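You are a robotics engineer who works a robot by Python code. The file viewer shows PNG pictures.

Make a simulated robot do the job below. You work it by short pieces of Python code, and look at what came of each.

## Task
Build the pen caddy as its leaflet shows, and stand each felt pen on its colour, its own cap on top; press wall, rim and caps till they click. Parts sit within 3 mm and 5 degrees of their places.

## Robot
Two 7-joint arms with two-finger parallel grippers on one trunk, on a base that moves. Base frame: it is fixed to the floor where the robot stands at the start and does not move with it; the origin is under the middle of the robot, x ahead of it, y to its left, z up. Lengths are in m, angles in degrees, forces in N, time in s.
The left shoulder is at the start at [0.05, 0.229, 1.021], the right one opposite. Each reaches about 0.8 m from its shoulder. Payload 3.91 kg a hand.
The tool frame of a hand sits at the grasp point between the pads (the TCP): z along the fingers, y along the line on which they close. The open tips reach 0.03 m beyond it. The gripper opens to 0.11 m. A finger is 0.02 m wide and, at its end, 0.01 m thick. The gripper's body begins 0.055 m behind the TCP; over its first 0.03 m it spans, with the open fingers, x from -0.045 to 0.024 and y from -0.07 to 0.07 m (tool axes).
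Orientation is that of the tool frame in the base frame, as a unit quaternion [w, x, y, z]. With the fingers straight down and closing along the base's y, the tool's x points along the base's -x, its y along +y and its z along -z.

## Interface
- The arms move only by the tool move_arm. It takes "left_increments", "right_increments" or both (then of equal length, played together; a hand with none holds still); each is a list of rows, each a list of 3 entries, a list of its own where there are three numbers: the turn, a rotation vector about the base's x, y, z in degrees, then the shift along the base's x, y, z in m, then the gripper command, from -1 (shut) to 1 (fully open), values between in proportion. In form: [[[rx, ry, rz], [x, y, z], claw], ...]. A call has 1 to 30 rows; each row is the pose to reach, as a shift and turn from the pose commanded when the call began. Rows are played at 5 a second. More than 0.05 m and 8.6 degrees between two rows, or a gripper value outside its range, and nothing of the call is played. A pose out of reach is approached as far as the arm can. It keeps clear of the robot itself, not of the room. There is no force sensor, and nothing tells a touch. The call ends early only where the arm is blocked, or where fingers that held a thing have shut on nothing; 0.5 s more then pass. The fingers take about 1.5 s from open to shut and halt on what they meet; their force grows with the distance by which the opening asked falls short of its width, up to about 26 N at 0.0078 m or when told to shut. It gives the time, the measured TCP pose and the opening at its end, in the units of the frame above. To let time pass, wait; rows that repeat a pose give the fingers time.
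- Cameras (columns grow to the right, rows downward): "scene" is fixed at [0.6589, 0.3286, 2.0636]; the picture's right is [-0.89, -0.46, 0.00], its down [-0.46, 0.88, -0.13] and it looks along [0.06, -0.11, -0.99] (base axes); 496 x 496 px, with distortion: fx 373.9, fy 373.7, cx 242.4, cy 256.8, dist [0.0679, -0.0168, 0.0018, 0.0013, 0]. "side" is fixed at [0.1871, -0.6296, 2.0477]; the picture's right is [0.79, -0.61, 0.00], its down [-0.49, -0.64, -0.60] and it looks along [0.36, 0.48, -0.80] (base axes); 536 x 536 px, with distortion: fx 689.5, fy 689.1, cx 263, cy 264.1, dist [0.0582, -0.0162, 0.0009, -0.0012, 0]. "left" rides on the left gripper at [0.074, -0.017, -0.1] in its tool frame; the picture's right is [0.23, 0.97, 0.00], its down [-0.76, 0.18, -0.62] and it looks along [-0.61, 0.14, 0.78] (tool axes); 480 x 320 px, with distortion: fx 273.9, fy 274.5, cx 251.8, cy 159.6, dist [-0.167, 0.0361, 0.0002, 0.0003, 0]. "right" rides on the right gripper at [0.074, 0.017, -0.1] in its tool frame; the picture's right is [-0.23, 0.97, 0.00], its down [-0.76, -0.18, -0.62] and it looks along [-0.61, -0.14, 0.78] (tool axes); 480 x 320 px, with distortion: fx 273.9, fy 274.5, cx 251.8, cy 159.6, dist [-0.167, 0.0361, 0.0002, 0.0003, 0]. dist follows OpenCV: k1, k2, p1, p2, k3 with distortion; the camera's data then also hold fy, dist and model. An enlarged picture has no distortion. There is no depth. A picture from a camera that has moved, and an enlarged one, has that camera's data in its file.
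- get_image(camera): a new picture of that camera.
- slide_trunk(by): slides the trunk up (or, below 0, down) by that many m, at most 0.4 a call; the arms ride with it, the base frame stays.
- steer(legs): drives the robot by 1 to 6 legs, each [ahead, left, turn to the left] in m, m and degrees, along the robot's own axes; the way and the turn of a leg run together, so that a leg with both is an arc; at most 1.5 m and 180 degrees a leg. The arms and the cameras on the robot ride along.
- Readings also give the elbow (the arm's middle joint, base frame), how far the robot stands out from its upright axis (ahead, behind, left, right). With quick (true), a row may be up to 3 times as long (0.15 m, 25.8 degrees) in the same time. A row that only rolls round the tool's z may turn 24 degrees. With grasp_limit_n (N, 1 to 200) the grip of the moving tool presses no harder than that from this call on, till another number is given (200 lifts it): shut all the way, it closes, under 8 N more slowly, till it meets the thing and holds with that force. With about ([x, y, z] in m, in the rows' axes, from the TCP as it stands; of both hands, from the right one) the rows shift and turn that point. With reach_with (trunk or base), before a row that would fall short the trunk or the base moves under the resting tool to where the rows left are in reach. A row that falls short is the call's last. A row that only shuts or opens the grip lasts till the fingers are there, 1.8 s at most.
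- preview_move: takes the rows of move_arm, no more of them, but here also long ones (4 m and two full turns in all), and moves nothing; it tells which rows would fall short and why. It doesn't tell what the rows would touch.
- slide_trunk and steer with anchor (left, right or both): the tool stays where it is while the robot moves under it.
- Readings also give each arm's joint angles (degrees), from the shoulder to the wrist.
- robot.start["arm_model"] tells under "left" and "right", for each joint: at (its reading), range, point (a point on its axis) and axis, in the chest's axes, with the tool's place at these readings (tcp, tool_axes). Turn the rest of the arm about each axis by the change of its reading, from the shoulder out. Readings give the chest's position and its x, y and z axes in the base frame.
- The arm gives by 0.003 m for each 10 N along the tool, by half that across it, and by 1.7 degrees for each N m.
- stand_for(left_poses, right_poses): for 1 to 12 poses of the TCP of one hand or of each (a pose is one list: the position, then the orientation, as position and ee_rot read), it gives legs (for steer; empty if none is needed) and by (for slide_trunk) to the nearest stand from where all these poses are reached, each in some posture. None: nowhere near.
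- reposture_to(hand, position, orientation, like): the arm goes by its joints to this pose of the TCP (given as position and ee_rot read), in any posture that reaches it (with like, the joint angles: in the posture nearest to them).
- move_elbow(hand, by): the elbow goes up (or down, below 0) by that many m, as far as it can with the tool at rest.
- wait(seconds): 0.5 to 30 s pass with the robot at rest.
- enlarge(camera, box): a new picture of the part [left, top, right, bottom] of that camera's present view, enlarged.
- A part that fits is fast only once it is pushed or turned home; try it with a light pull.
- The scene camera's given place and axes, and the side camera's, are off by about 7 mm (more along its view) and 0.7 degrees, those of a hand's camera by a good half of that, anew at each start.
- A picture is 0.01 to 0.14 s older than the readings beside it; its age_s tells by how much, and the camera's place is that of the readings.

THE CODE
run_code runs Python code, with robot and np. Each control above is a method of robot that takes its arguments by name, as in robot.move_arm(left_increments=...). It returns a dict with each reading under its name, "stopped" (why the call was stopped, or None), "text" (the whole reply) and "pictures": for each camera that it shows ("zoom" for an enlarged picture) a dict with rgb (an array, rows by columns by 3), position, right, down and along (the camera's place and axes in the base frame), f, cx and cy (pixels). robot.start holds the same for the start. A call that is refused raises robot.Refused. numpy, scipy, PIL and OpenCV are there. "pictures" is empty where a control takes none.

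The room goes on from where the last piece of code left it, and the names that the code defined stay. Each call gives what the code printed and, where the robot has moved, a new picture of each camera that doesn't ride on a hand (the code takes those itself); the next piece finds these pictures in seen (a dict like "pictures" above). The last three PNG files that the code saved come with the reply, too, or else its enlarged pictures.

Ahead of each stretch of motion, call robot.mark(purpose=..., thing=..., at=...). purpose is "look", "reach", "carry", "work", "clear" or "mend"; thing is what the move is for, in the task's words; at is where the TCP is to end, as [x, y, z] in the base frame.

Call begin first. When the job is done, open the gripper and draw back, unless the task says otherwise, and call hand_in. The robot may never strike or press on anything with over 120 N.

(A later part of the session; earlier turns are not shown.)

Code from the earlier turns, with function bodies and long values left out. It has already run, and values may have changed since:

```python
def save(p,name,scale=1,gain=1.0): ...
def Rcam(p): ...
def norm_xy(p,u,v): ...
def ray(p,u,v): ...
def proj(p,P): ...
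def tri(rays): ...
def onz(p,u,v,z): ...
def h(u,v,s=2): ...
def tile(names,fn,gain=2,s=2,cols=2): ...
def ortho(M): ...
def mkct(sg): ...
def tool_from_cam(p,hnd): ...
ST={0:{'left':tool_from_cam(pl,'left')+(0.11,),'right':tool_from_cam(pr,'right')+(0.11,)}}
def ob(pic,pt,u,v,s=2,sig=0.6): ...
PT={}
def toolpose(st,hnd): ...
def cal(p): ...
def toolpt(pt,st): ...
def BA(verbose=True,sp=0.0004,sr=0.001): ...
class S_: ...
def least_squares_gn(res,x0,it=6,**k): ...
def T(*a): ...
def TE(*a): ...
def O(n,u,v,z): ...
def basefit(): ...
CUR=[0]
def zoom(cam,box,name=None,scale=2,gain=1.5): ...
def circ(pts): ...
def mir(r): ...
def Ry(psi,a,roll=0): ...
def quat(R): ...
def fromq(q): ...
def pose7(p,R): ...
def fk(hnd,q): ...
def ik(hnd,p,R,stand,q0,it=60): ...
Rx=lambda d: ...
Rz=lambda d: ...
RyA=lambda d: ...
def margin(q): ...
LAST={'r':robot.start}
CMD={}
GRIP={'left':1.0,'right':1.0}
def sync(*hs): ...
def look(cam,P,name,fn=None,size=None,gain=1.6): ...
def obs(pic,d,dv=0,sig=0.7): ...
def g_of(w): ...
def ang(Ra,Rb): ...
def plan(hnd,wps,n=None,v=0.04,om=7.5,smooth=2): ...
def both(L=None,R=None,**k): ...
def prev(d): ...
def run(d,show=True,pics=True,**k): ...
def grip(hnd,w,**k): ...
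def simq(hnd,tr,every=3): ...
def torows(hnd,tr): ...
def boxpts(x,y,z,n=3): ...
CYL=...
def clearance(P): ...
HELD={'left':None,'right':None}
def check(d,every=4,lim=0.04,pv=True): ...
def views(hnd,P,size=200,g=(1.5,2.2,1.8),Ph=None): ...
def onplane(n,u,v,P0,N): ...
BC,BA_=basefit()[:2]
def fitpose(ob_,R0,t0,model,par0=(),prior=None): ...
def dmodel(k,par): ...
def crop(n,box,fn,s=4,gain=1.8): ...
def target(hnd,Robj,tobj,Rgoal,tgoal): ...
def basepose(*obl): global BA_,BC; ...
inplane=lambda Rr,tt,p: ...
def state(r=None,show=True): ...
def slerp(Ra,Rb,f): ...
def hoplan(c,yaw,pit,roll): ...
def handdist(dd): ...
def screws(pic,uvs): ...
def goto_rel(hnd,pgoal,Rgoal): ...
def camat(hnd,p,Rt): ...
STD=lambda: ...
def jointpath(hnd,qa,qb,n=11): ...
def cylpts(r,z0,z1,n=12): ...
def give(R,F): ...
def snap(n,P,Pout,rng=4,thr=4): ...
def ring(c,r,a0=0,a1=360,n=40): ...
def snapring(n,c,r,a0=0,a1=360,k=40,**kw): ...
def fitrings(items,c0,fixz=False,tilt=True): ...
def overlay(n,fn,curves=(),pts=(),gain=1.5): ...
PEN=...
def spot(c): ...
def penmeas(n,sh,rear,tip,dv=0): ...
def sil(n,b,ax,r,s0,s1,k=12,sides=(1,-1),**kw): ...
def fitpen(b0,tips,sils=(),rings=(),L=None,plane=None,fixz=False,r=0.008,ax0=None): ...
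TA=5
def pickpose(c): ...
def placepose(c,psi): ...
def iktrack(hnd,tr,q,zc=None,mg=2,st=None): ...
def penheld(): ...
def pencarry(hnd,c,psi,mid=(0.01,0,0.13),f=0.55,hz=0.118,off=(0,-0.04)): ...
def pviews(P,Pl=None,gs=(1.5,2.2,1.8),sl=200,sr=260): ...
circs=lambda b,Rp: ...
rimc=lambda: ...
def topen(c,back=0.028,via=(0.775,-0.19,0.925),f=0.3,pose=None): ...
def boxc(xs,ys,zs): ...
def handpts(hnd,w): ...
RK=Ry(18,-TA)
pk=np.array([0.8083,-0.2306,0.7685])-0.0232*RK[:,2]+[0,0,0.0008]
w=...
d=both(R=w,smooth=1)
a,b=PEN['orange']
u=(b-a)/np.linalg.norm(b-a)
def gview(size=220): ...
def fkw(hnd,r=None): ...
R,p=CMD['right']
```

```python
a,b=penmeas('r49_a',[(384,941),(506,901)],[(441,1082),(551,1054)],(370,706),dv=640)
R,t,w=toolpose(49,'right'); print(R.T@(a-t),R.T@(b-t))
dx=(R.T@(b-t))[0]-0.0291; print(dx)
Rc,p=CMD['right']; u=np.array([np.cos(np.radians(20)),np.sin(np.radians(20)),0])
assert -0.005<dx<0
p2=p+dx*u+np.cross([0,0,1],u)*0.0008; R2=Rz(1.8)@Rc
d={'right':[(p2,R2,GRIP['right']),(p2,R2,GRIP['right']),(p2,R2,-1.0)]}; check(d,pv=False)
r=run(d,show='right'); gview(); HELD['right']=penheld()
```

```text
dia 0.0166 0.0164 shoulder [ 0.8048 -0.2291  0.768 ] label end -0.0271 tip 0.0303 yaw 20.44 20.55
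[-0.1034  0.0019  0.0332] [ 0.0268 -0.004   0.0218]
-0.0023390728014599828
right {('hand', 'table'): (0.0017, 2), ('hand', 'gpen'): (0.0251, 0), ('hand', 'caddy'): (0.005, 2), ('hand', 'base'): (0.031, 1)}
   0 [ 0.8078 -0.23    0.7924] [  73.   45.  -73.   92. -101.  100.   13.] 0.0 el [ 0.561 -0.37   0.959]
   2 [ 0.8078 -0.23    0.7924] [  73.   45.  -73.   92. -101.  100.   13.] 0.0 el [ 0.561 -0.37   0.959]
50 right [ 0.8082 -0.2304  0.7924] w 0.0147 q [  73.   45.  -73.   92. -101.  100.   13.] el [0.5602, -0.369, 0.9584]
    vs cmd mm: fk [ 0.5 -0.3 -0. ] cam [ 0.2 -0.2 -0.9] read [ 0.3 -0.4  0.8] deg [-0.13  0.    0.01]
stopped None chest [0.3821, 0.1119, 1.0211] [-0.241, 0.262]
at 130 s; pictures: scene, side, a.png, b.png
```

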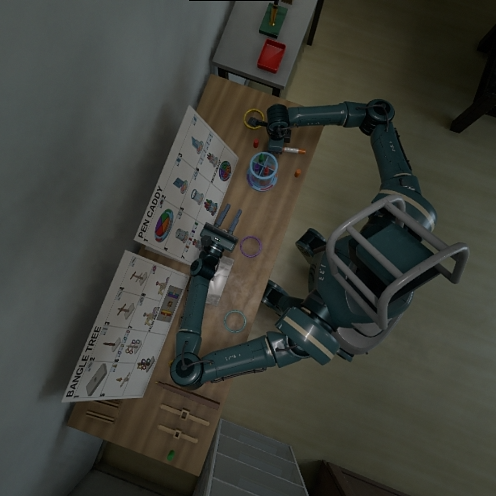

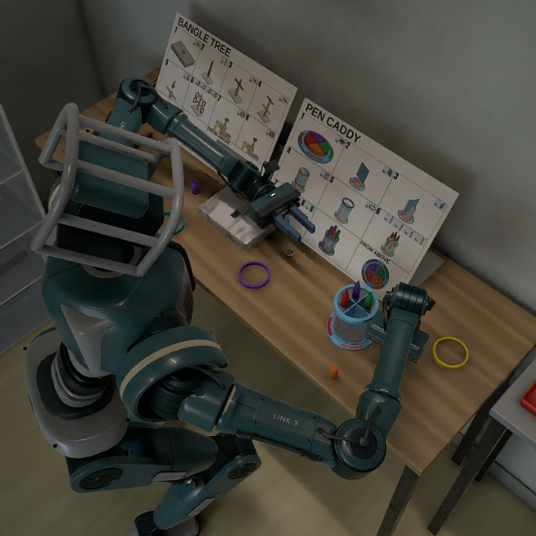

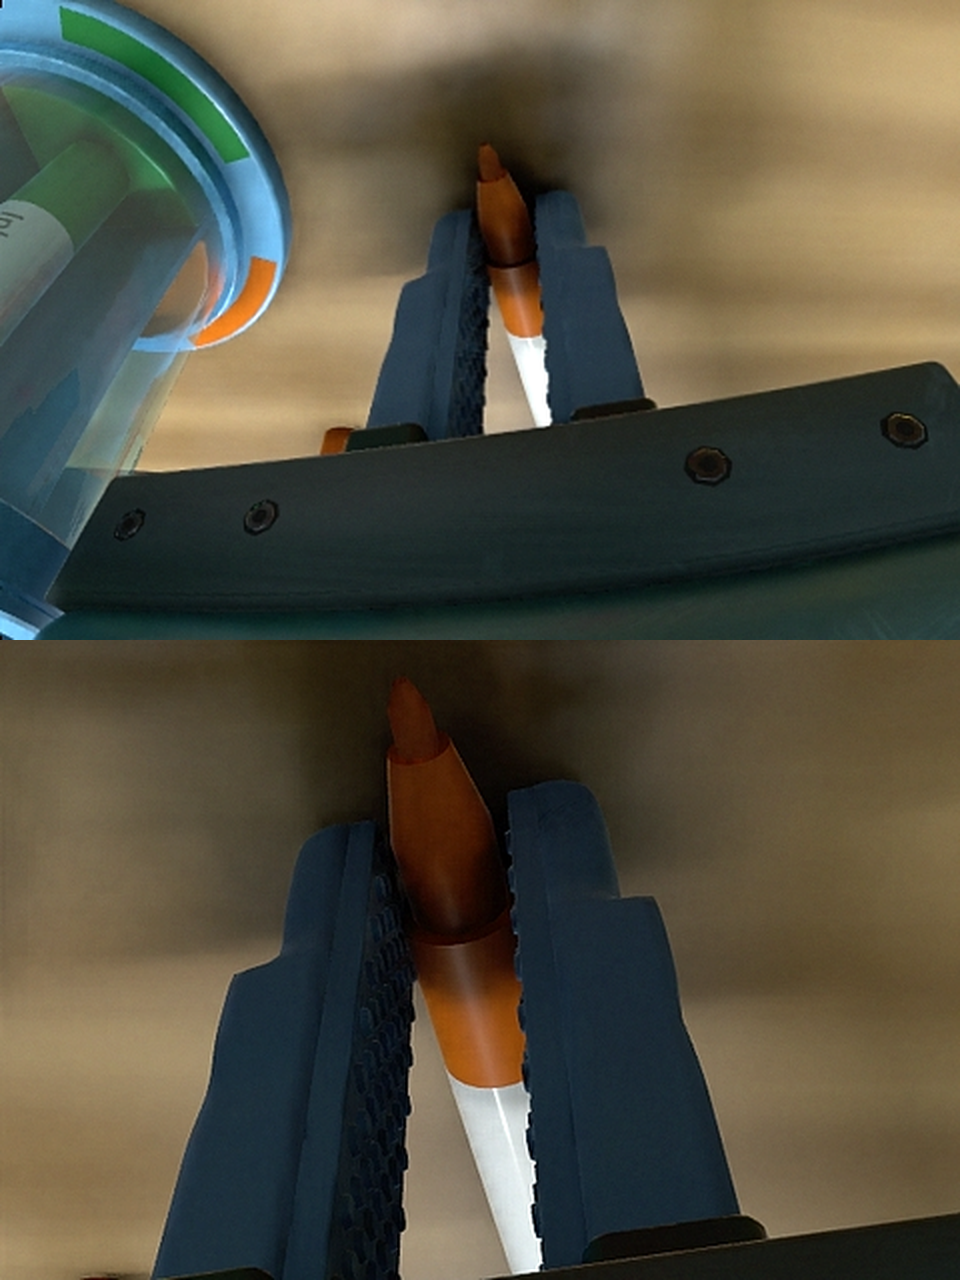

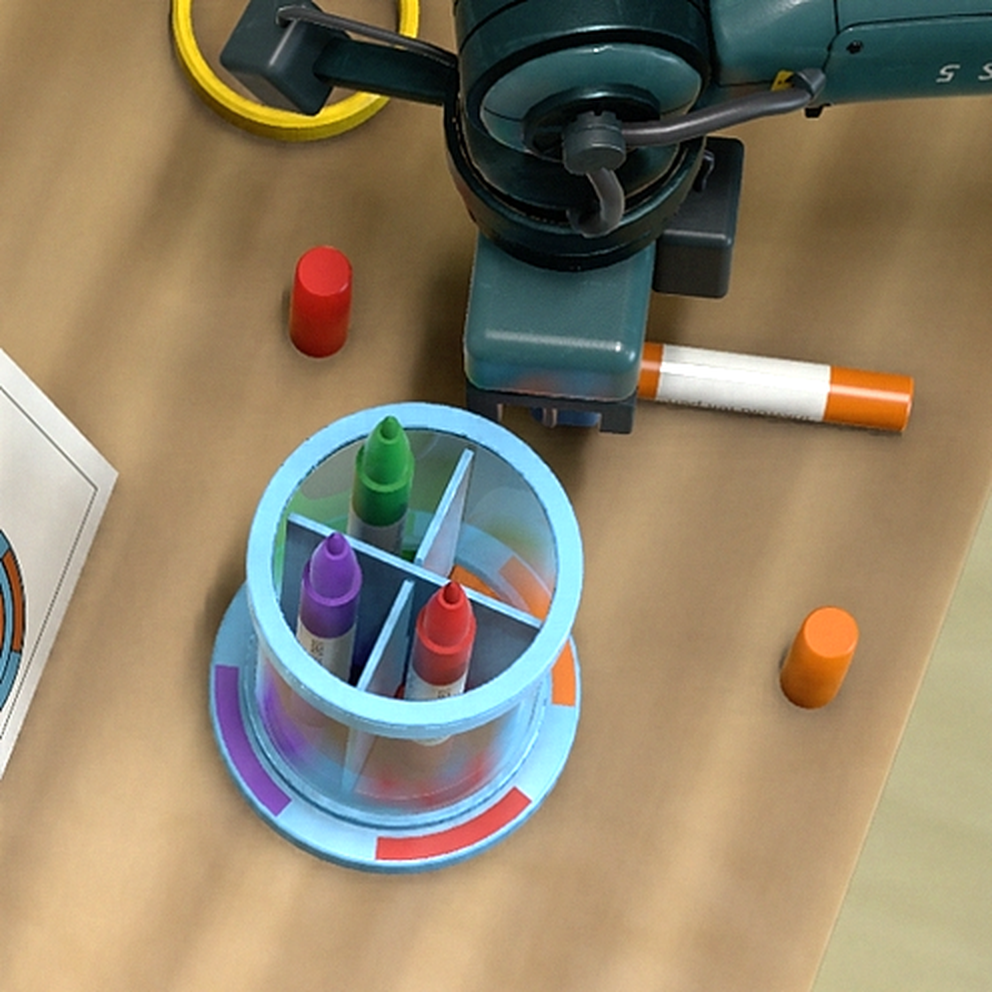

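```python
R,p=CMD['right']; pp,RP=placepose('orange',49); pp=pp+[-0.001,-0.001,0.0003]; RP=Ry(49,85.5)
w=[(p+[-0.002,-0.008,0.03],R,None,0.6),(p+[-0.005,-0.01,0.065],R,None),(np.array([0.788,-0.222,0.955]),slerp(R,RP,0.6),None),(pp+[0,-0.02,0.112],RP,None),(pp+[0,0,0.11],RP,None,0.5),(pp+[0,0,0.099],RP,None,0.3)]
dd=both(R=w,smooth=1); check(dd,every=4)
def minclear(d,skip=0,keys=None):
    out={}
    for hnd,tr in d.items():
        for p_,R_,g in tr[skip:]:
            P=handpts(hnd,(g+1)*.055 if HELD[hnd] is None else ST[CUR[0]][hnd][2]); P=P if HELD[hnd] is None else np.vstack([P,HELD[hnd]])
            for k,v in clearance(P@R_.T+p_).items(): out[k]=min(out.get(k,1),v)
    return min(v for k,v in out.items() if keys is None or k in keys)
assert minclear(dd,1)>0.01
robot.mark(purpose='carry',thing='orange felt pen',at=[float(a) for a in pp])
r=run(dd,show='right')
pviews(spot('orange')+[0,0,0.15],sr=400)
```

```text
right {('hand', 'table'): (0.0165, 0), ('hand', 'gpen'): (0.0289, 0), ('hand', 'caddy'): (0.0086, 0), ('held', 'table'): (0.0162, 0), ('held', 'redcap'): (0.0393, 0), ('held', 'caddy'): (0.0114, 17), ('held', 'gpen'): (0.0191, 17), ('held', 'rpen'): (0.0186, 17), ('held', 'ppen'): (0.0332, 17)}
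   0 [ 0.8067 -0.2336  0.8073] [  74.   45.  -72.   92. -100.  102.   13.] 0.0 el [ 0.56  -0.372  0.965]
   4 [ 0.7984 -0.2347  0.8863] [ 77.  55. -63. 102. -93.  96.  10.] 0.0 el [ 0.519 -0.4    0.986]
   8 [ 0.7907 -0.2253  0.9371] [ 68.  69. -52. 113. -82.  70.  -3.] 0.0 el [ 0.442 -0.426  0.986]
   12 [ 0.7812 -0.1975  0.9746] [ 53.  80. -45. 120. -60.  38. -29.] 0.0 el [ 0.383 -0.432  0.991]
   16 [ 0.7746 -0.1562  0.9868] [ 38.  77. -37. 124. -37.  22. -60.] 0.0 el [ 0.381 -0.429  0.969]
   17 [ 0.7746 -0.1535  0.9808] [ 37.  77. -38. 125. -37.  22. -61.] 0.0 el [ 0.382 -0.429  0.967]
18 rows; every row is in reach
51 right [ 0.7747 -0.1534  0.9806] w 0.0146 q [ 35.  77. -35. 125. -38.  22. -60.] el [0.3824, -0.4293, 0.9617]
    vs cmd mm: fk [-0.5  0.2  0. ] cam [ 2.4 -0.7 -1.5] read [-0.3  0.7  0.2] deg [ 0.33 -0.02 -0.16]
stopped None chest [0.3821, 0.1119, 1.0212] [-0.241, 0.262]
at 134 s; pictures: scene, side, a.png, b.png, c.png
```

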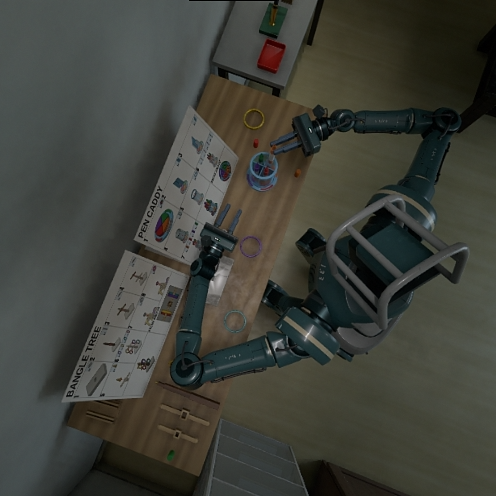

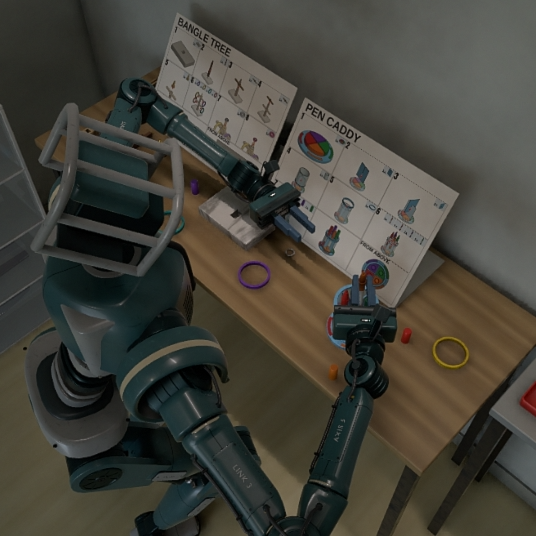

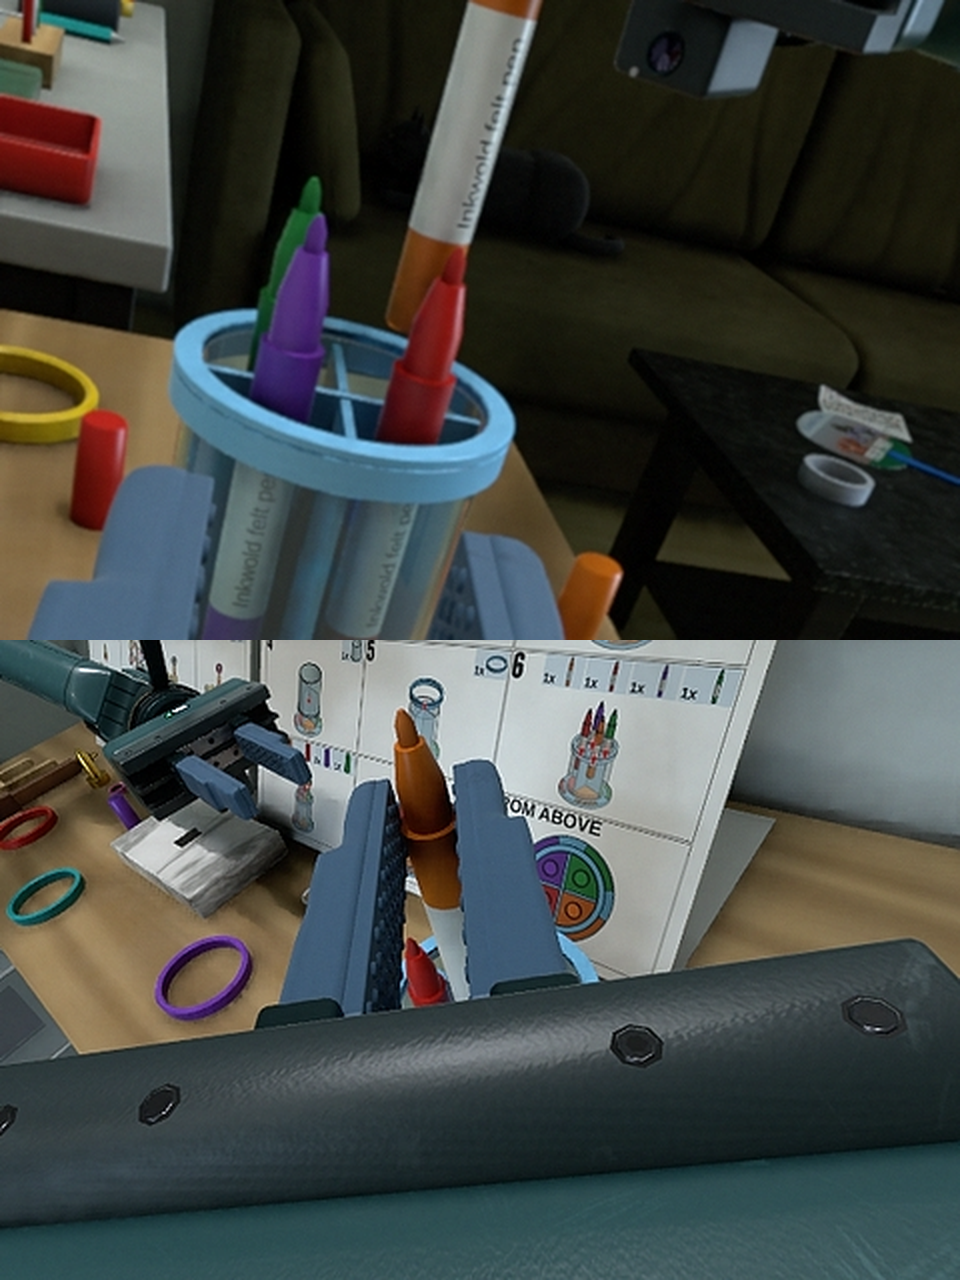

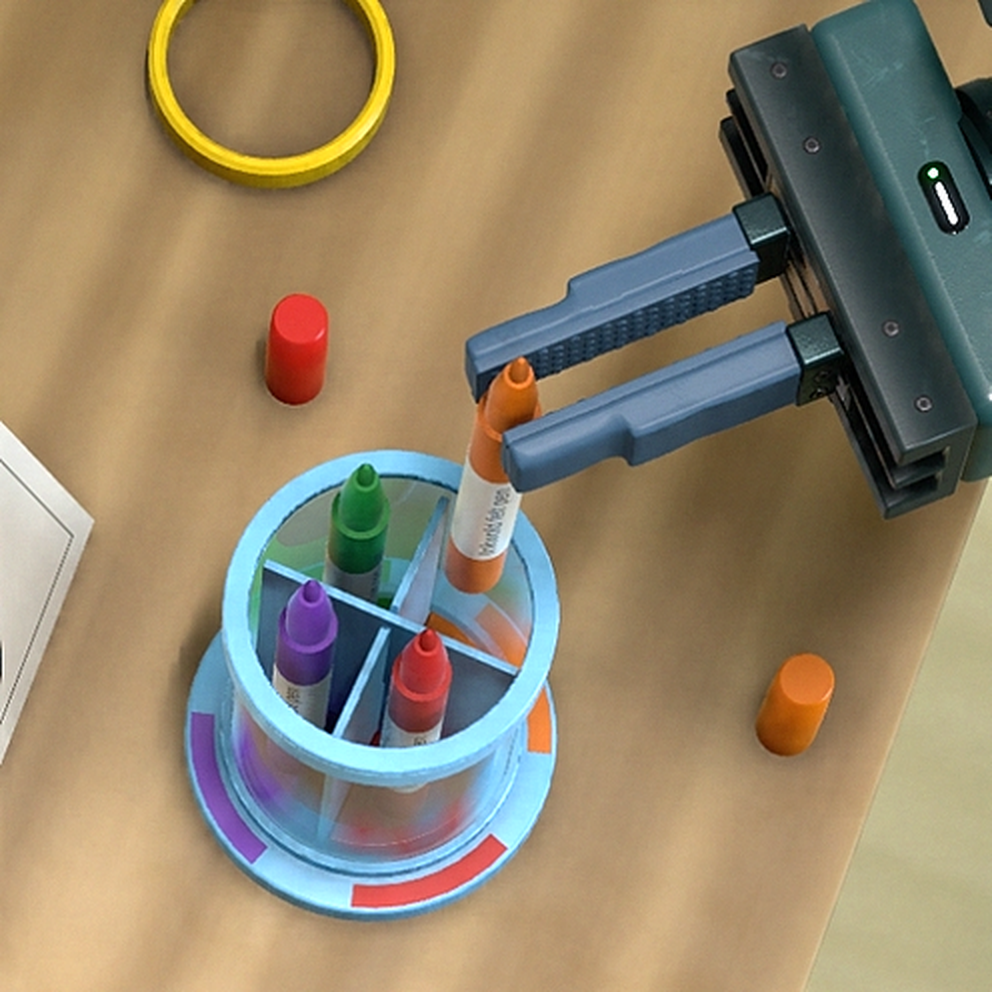

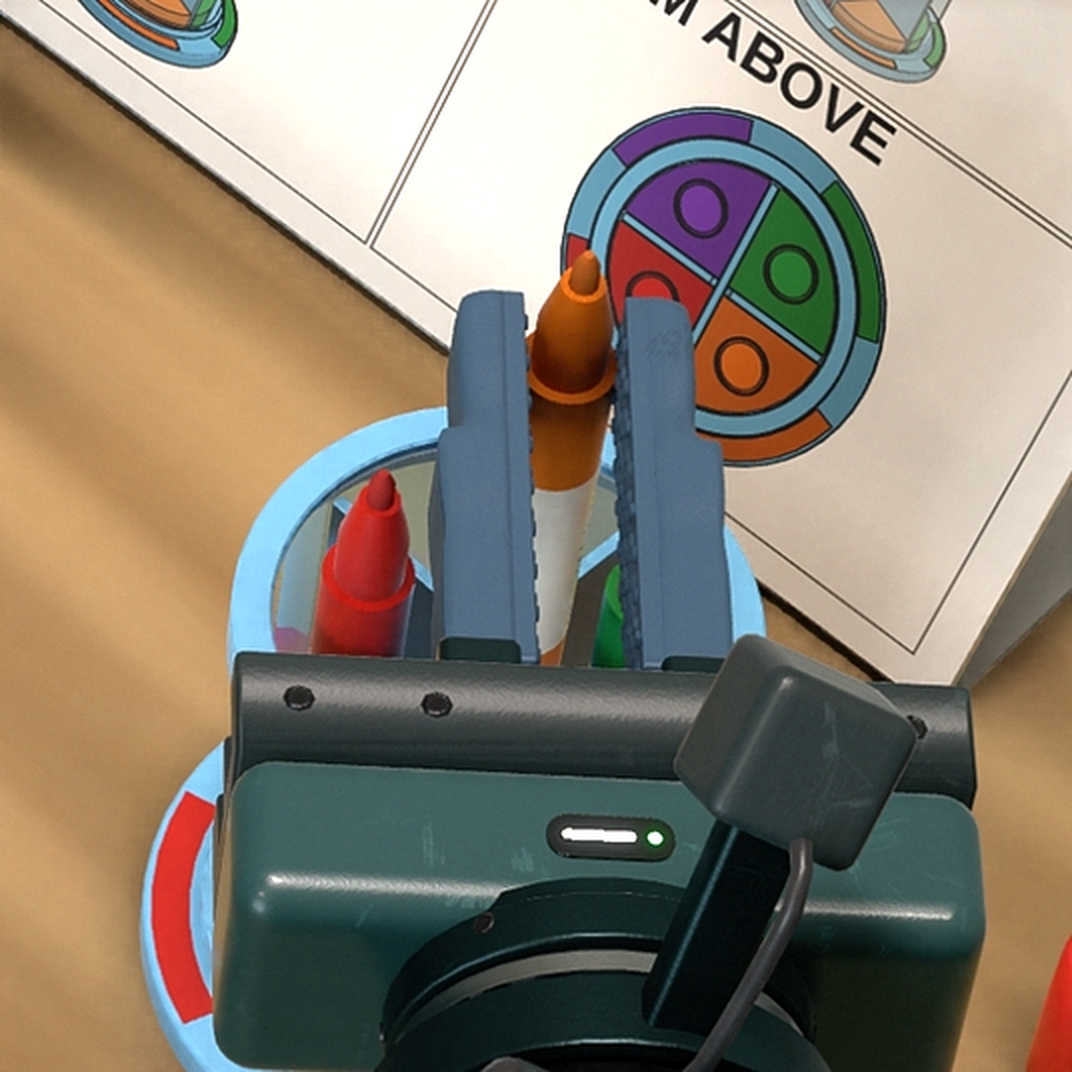

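```python
tips=[('sc51_a',521,360),('si51_a',588,253),('r51_a',401,711-640)]
print(TE(*tips),TE(*tips[:2]), spot('orange'))
R,t,w=toolpose(51,'right'); b0=spot('orange')+[0,0,0.099]
b,Rp=fitpen(b0,tips,sils=[('l51_a',[(408,227),(471,243),(466,3),(537,20),(386,318)]),('sc51_a',[(449,535),(508,546),(464,472)]),('si51_a',[(599,474),(564,640)])],rings=[('sc51_a',0,[(472,593),(456,588),(488,588)])],plane=R[:,1])
assert np.linalg.norm(b-b0)<0.003 and ang(Rp,np.eye(3))<1.2
pg,Rg=target('right',Rp,b,np.eye(3),spot('orange'))
d=both(R=[(pg+[0,0,0.09],Rg,None,0.25),(pg+[0,0,0.03],Rg,None,0.45),(pg+[0,0,0.003],Rg,None,0.25)],smooth=1)
cc=CYL.pop('caddy'); check(d,every=30); CYL['caddy']=cc
robot.mark(purpose='carry',thing='orange felt pen',at=[float(a) for a in pg])
r=run(d,show='right')
pviews(spot('orange')+[0,0,0.09],Pl=spot('orange')+[0,0,0.07],sr=300)
```

```text
(array([ 0.7905, -0.1352,  1.0076]), array([0.1, 0.2, 0.1])) (array([ 0.7904, -0.1352,  1.0078]), array([0.1, 0.1])) [ 0.7908 -0.135   0.778 ]
bottom [ 0.7911 -0.1341  0.8782] tip [ 0.7904 -0.1353  1.0077] tilt [ 0.53 -0.31] sd [0.12 0.1 ] med res 0.47 tip res 0.8
right {('held', 'gpen'): (0.0193, 0), ('held', 'ppen'): (0.0337, 0), ('held', 'rpen'): (0.019, 0), ('hand', 'gpen'): (0.0111, 8), ('hand', 'rpen'): (0.0118, 6), ('hand', 'ppen'): (0.0349, 8), ('held', 'base'): (0.0043, 8), ('held', 'table'): (0.0203, 8)}
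   0 [ 0.7747 -0.1535  0.9747] [ 35.  76. -36. 124. -39.  22. -60.] 0.0 el [ 0.382 -0.428  0.961]
   8 [ 0.7748 -0.1535  0.8839] [ 17.  69. -31. 120. -35.  23. -80.] 0.0 el [ 0.374 -0.414  0.913]
9 rows; every row is in reach
52 right [ 0.7744 -0.1528  0.8838] w 0.0146 q [ 18.  70. -32. 120. -32.  22. -82.] el [0.3764, -0.4148, 0.9172]
    vs cmd mm: fk [-0.8  0.7  0.2] cam [ 0.5  0.7 -0.9] read [-0.3  1.  -0.4] deg [ 0.21 -0.1  -0.1 ]
stopped None chest [0.3821, 0.1118, 1.0208] [-0.241, 0.262]
at 136 s; pictures: scene, side, a.png, b.png, c.png
```

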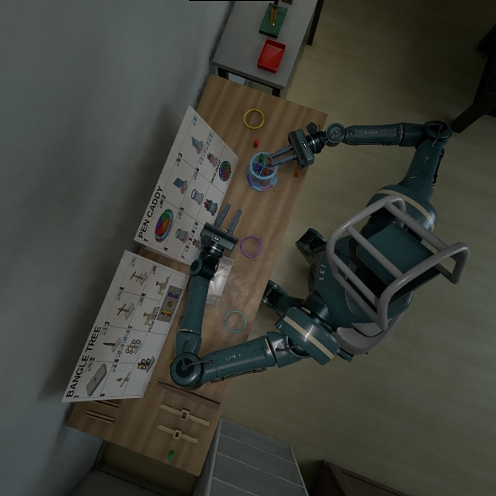

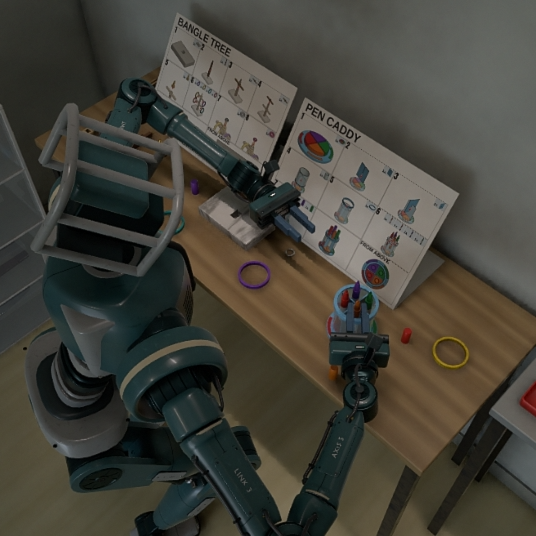

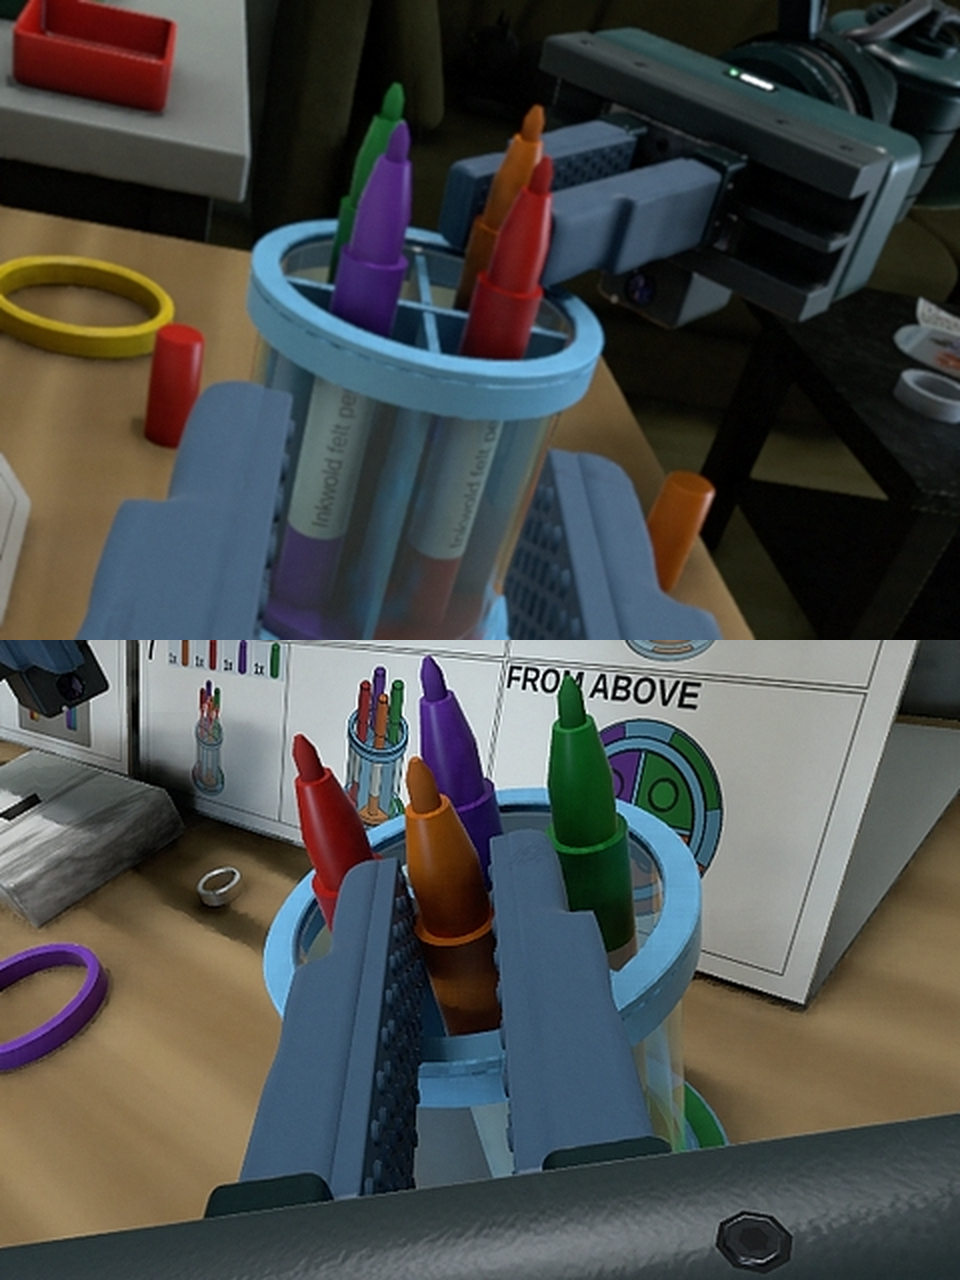

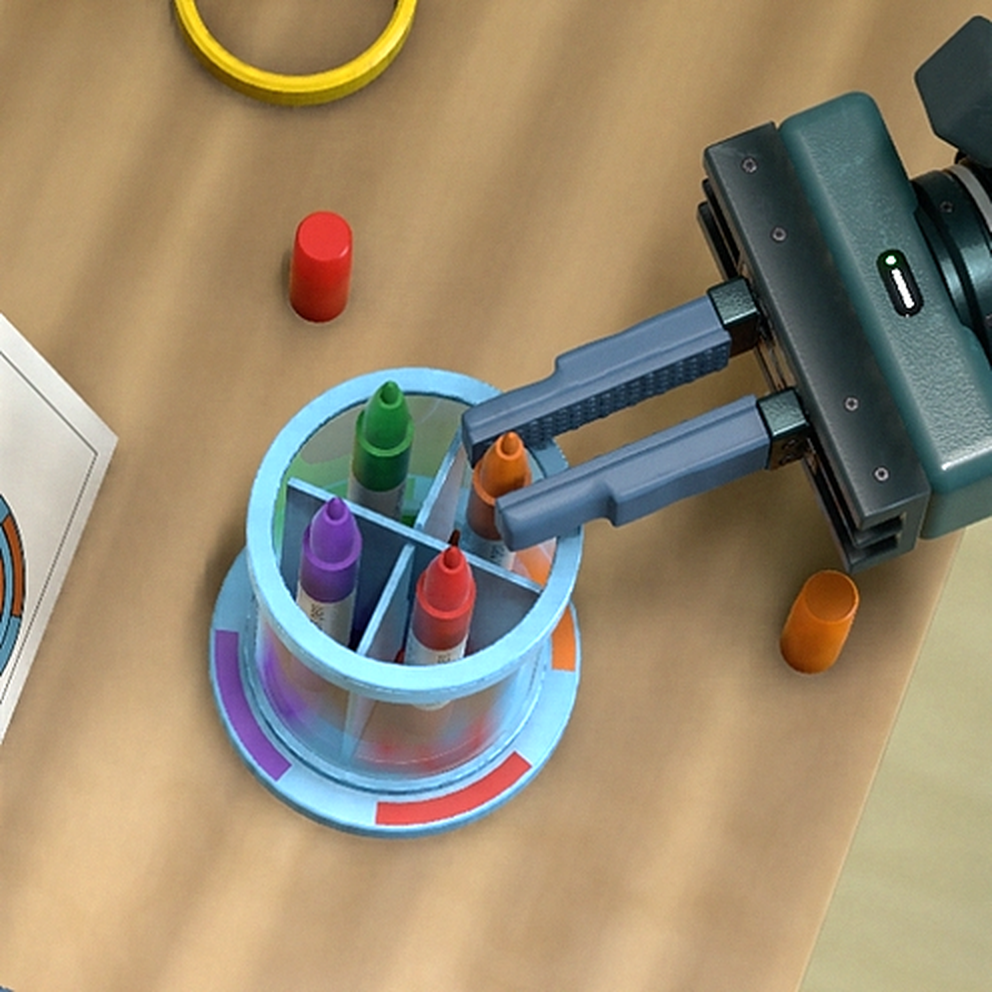

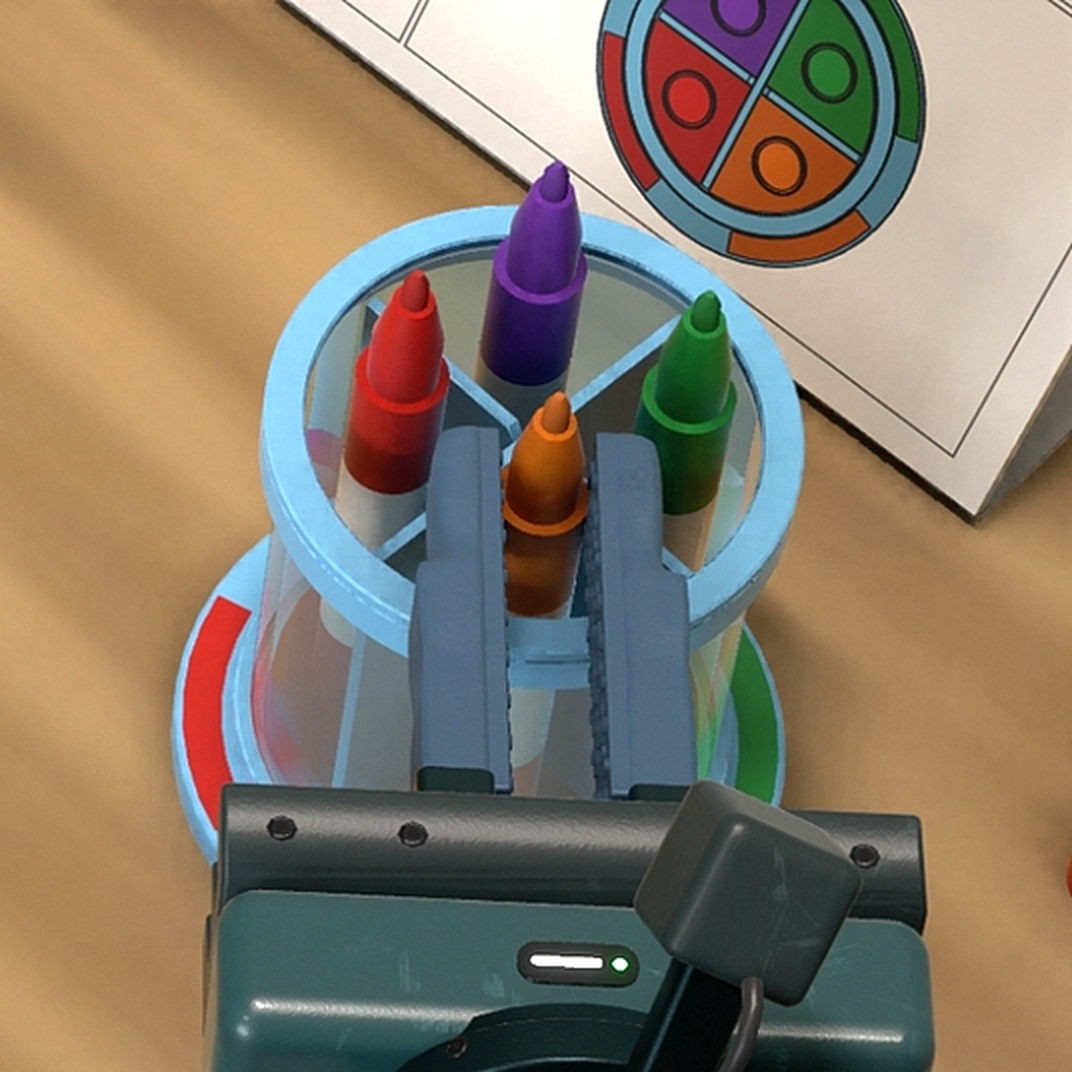

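```python
tips=[('sc52_a',511,435),('si52_a',560,394),('r52_a',416,759-640),('l52_a',537,107)]
T4,e4=TE(*tips); T2,e2=TE(*tips[:2]); print(T4,e4,T2,e2,spot('orange'))
dv=spot('orange')*[1,1,0]+[0,0,0.9077]-(T4+T2)/2; print(dv)
assert np.abs(dv[:2]).max()<0.0015 and -0.0045<dv[2]<0
dv[:2]*=0.7
R,p=CMD['right']; p2=p+dv
r=run({'right':[(p+dv*[1,1,0.55],R,-1.0),(p2,R,-1.0),(p2,R,-1.0)]},pics=False)
robot.mark(purpose='clear',thing='orange felt pen',at=[float(a) for a in p2-0.025*R[:,2]+[0,0,0.01]])
r=grip('right',0.024,show='right'); HELD['right']=None
pviews(spot('orange')+[0,0,0.09],Pl=spot('orange')+[0,0,0.07],sr=300)
print({k:PT[k] for k in PT if 'cap' in k})
```

```text
[ 0.7905 -0.1346  0.9107] [0.1 0.3 0.3 0.1] [ 0.7905 -0.1345  0.9112] [0.1 0.1] [ 0.7908 -0.135   0.778 ]
[ 0.0002 -0.0005 -0.0033]
53 right [ 0.7757 -0.1538  0.8804] w 0.0238 q [ 17.  70. -32. 120. -32.  22. -83.] el [0.3744, -0.4141, 0.9153]
    vs cmd mm: fk [ 0.3 -0.  -0.1] cam [ 1.4  0.1 -1. ] read [1.1 0.5 0.3] deg [ 0.34 -0.11 -0.2 ]
stopped None chest [0.382, 0.1119, 1.0208] [-0.241, 0.262]
{'grcap_top': array([0.6435, 0.8341, 0.8   ]), 'orcap_top': array([ 0.6993, -0.1783,  0.8   ]), 'purcap_top': array([0.7668, 0.4275, 0.8   ]), 'redcap_top': array([ 0.8785, -0.2076,  0.8   ])}
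at 137 s; pictures: scene, side, a.png, b.png, c.png
```

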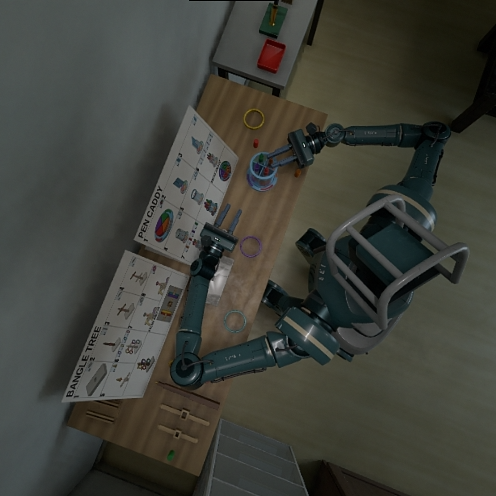

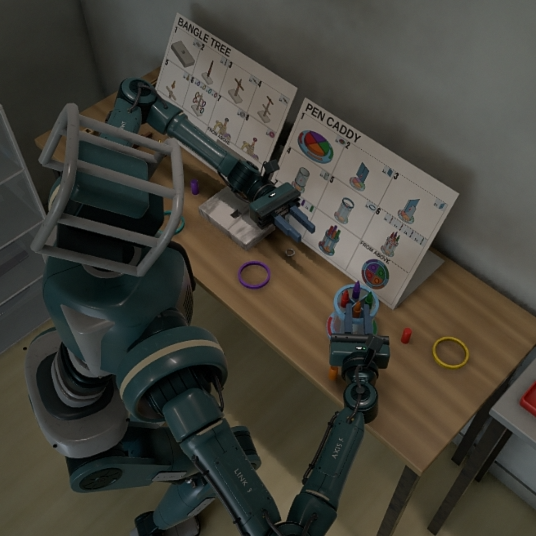

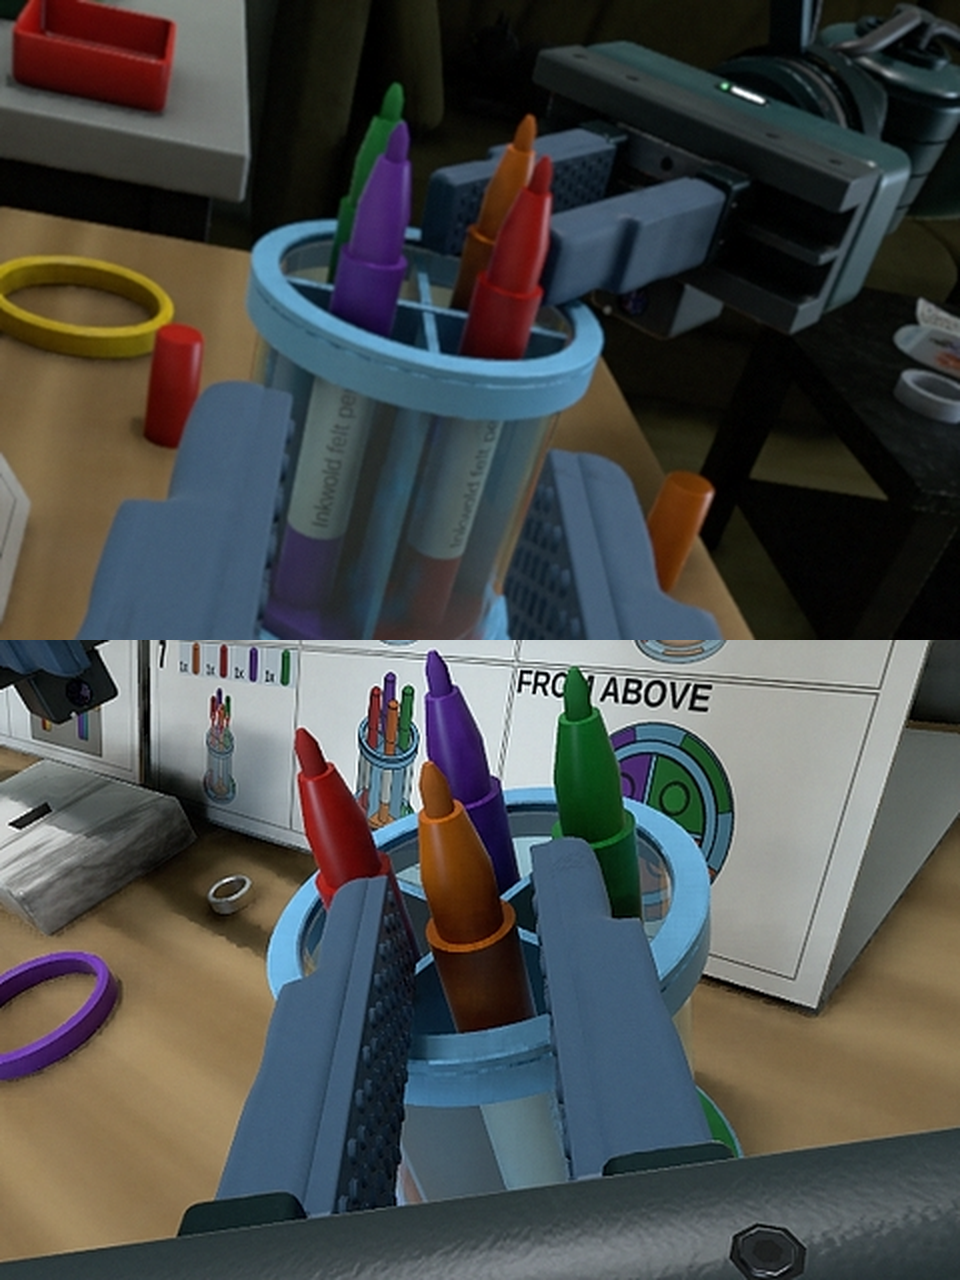

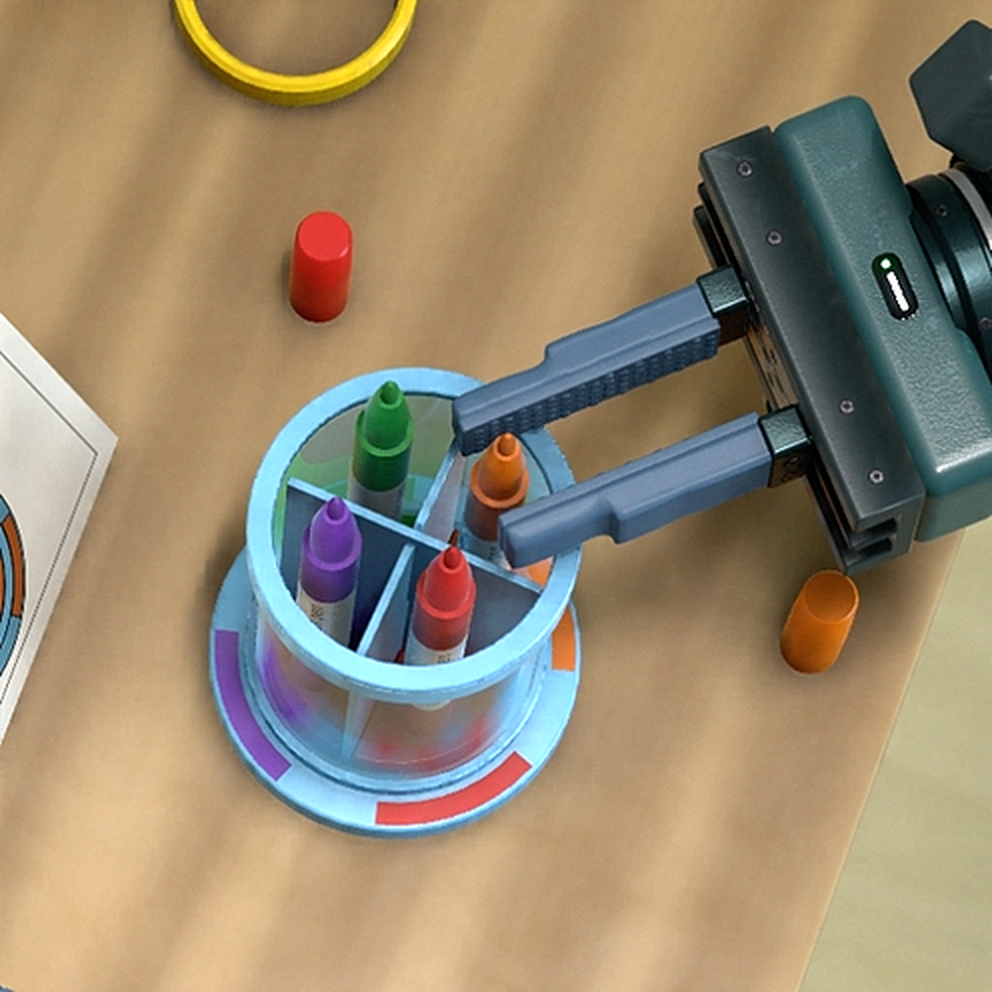

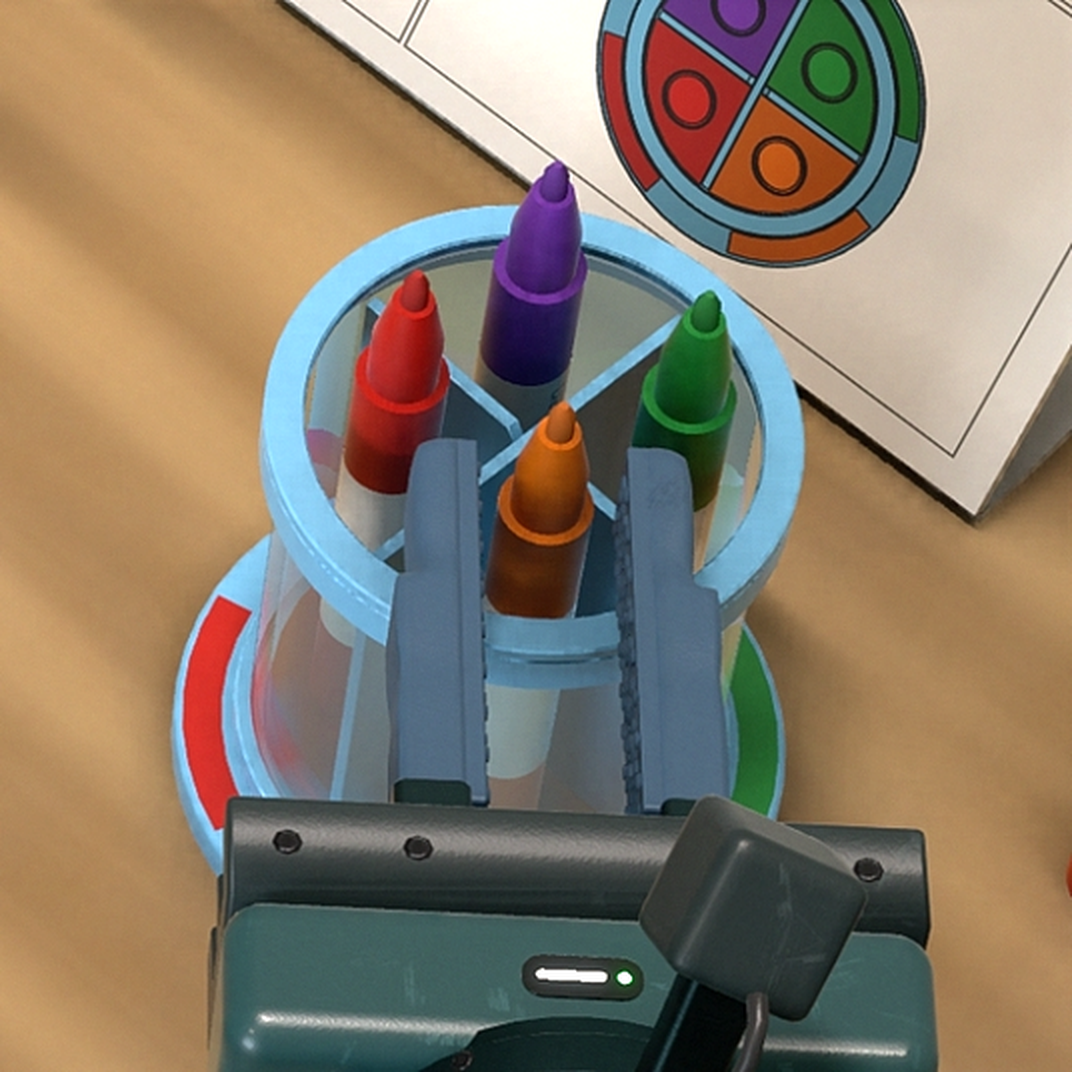

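```python
TIP={}
for c,a,b in(('orange',(507,436),(564,404)),('red',(454,549),(420,273)),('purple',(336,500),(559,164)),('green',(390,384),(710,293))):
    TIP[c],e=TE(('sc53_a',*a),('si53_a',*b)); print(c,TIP[c],e,np.round((TIP[c]-spot(c))[:2]*1000,1))
    CYL[c[0]+'pen']=(TIP[c][0],TIP[c][1],0.008,0.909)
print(O('sc48_a',831,632,0.8),O('sc48_a',325,271,0.8),TE(('sc48_a',831,632),('si38_b',35,447)))
CAP={'orange':np.array([0.6994,-0.1784,0.8]),'red':np.array([0.8785,-0.2078,0.8])}
GD=0.019
def capheld(): return cylpts(0.0085,0.03-GD,0.07-GD,10)
R,p=CMD['right']; RK=Ry(3.5,0); pk=CAP['orange']+[0,0,0.03-GD+0.0004]
w=[(p-0.026*R[:,2]+[0,0,0.004],R,None,0.35),(p-0.05*R[:,2]+[-0.004,0.003,0.006],slerp(R,RK,0.15),0.03,0.7),(pk+[0,0,0.05],RK,0.034),(pk+[0,0,0.024],RK,0.034,0.5),(pk,RK,0.034,0.25)]
d=both(R=w,smooth=1); check(d,every=3)
```

```text
orange [ 0.7916 -0.135   0.9079] [0.1 0.1] [0.8 0. ]
red [ 0.7901 -0.1008  0.9082] [0.1 0.1] [ 1.3 -0.1]
purple [ 0.8238 -0.0984  0.9078] [0. 0.] [0.7 0.3]
green [ 0.8257 -0.1335  0.908 ] [0. 0.] [ 0.6 -0.5]
[ 0.6989 -0.1785  0.8   ] [ 0.8786 -0.208   0.8   ] (array([ 0.6991, -0.1786,  0.8   ]), array([0.2, 0.2]))
right {('hand', 'gpen'): (0.0185, 0), ('hand', 'rpen'): (0.0197, 0), ('hand', 'caddy'): (0.004, 0), ('hand', 'open'): (0.0041, 0), ('hand', 'orcap'): (0.008, 17), ('hand', 'table'): (0.0214, 19)}
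   0 [ 0.7694 -0.1603  0.8827] [ 15.  71. -30. 120. -30.  23. -84.] 0.0 el [ 0.367 -0.416  0.92 ]
   3 [ 0.7464 -0.1823  0.8894] [  9.  84. -25. 125. -25.  20. -80.] 0.0 el [ 0.344 -0.429  0.983]
   6 [ 0.7314 -0.1867  0.8858] [ 20.  89. -28. 132. -78.  26. -13.] 0.0 el [ 0.34  -0.431  1.013]
   9 [ 0.7205 -0.1838  0.8775] [ 33.  75. -28. 135. -98.  63.  19.] 0.0 el [ 0.384 -0.427  0.957]
   12 [ 0.7096 -0.181   0.8692] [  50.   60.  -38.  131. -100.   96.   36.] 0.0 el [ 0.462 -0.409  0.928]
   15 [ 0.7001 -0.1786  0.8539] [ 58.  51. -48. 125. -98. 113.  48.] 0.0 el [ 0.514 -0.387  0.923]
   18 [ 0.6994 -0.1784  0.8176] [  54.   51.  -51.  124. -103.  110.   47.] 0.0 el [ 0.505 -0.387  0.911]
   19 [ 0.6994 -0.1784  0.8114] [  53.   51.  -51.  124. -104.  109.   47.] 0.0 el [ 0.503 -0.387  0.909]
20 rows; every row is in reach
at 137 s; pictures: scene, side
```

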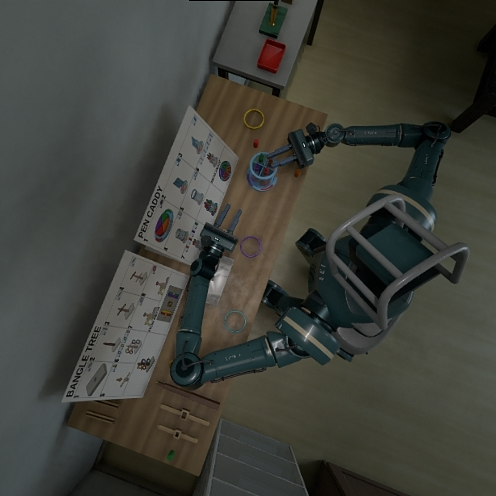

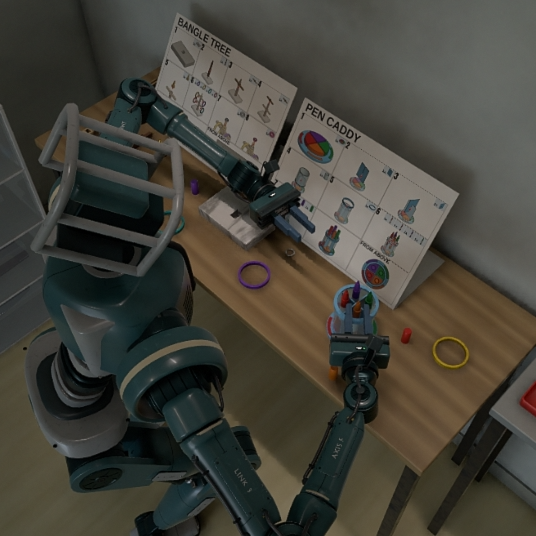

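```python
CAP['orange']=np.array([0.6991,-0.1785,0.8]); pk=CAP['orange']+[-0.0003,0,0.03-GD+0.0004]
w=[(p-0.026*R[:,2]+[0,0,0.004],R,None,0.35),(p-0.05*R[:,2]+[-0.004,0.003,0.006],slerp(R,RK,0.15),0.03,0.7),(pk+[0,0,0.05],RK,0.034),(pk+[0,0,0.024],RK,0.034,0.4),(pk,RK,0.034,0.25)]
d=both(R=w,smooth=1)
print(minclear(d,3,['caddy']),minclear(d,3,['open','rpen','gpen']))
assert minclear(d,3,['caddy','open','rpen','gpen'])>0.008
robot.mark(purpose='reach',thing='orange cap',at=[float(a) for a in pk])
r=run(d,show='right')
def cview(hnd,size=130,other=True,g=1.8):
    n=CUR[0]; R,t,w=toolpose(n,hnd); a=hnd[0]; o='left' if hnd=='right' else 'right'; P=t+R@[0,0,0.03]
    look(hnd,P,f'{a}{n}_a',size=size); tile([f'{a}{n}',f'{a}{n}_a'],'a.png',gain=g)
    look('scene',P,f'sc{n}_a','b.png',gain=2.2)
    if other: look(o,P,f'{o[0]}{n}_a',size=110); tile([f'{o[0]}{n}_a'],'c.png',gain=g)
cview('right',170)
```

```text
0.017502826459401048 0.024832959192473282
54 right [ 0.6994 -0.1777  0.8107] w 0.033 q [ 65.  56. -66. 124. -99. 101.  49.] el [0.5024, -0.3982, 0.9488]
    vs cmd mm: fk [ 0.5  0.7 -0.7] cam [ 0.9 -0.  -1.5] read [0.7 1.8 0.1] deg [-0.08  0.12 -0.15]
stopped None chest [0.3821, 0.1119, 1.0207] [-0.241, 0.262]
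at 142 s; pictures: scene, side, a.png, b.png, c.png
```

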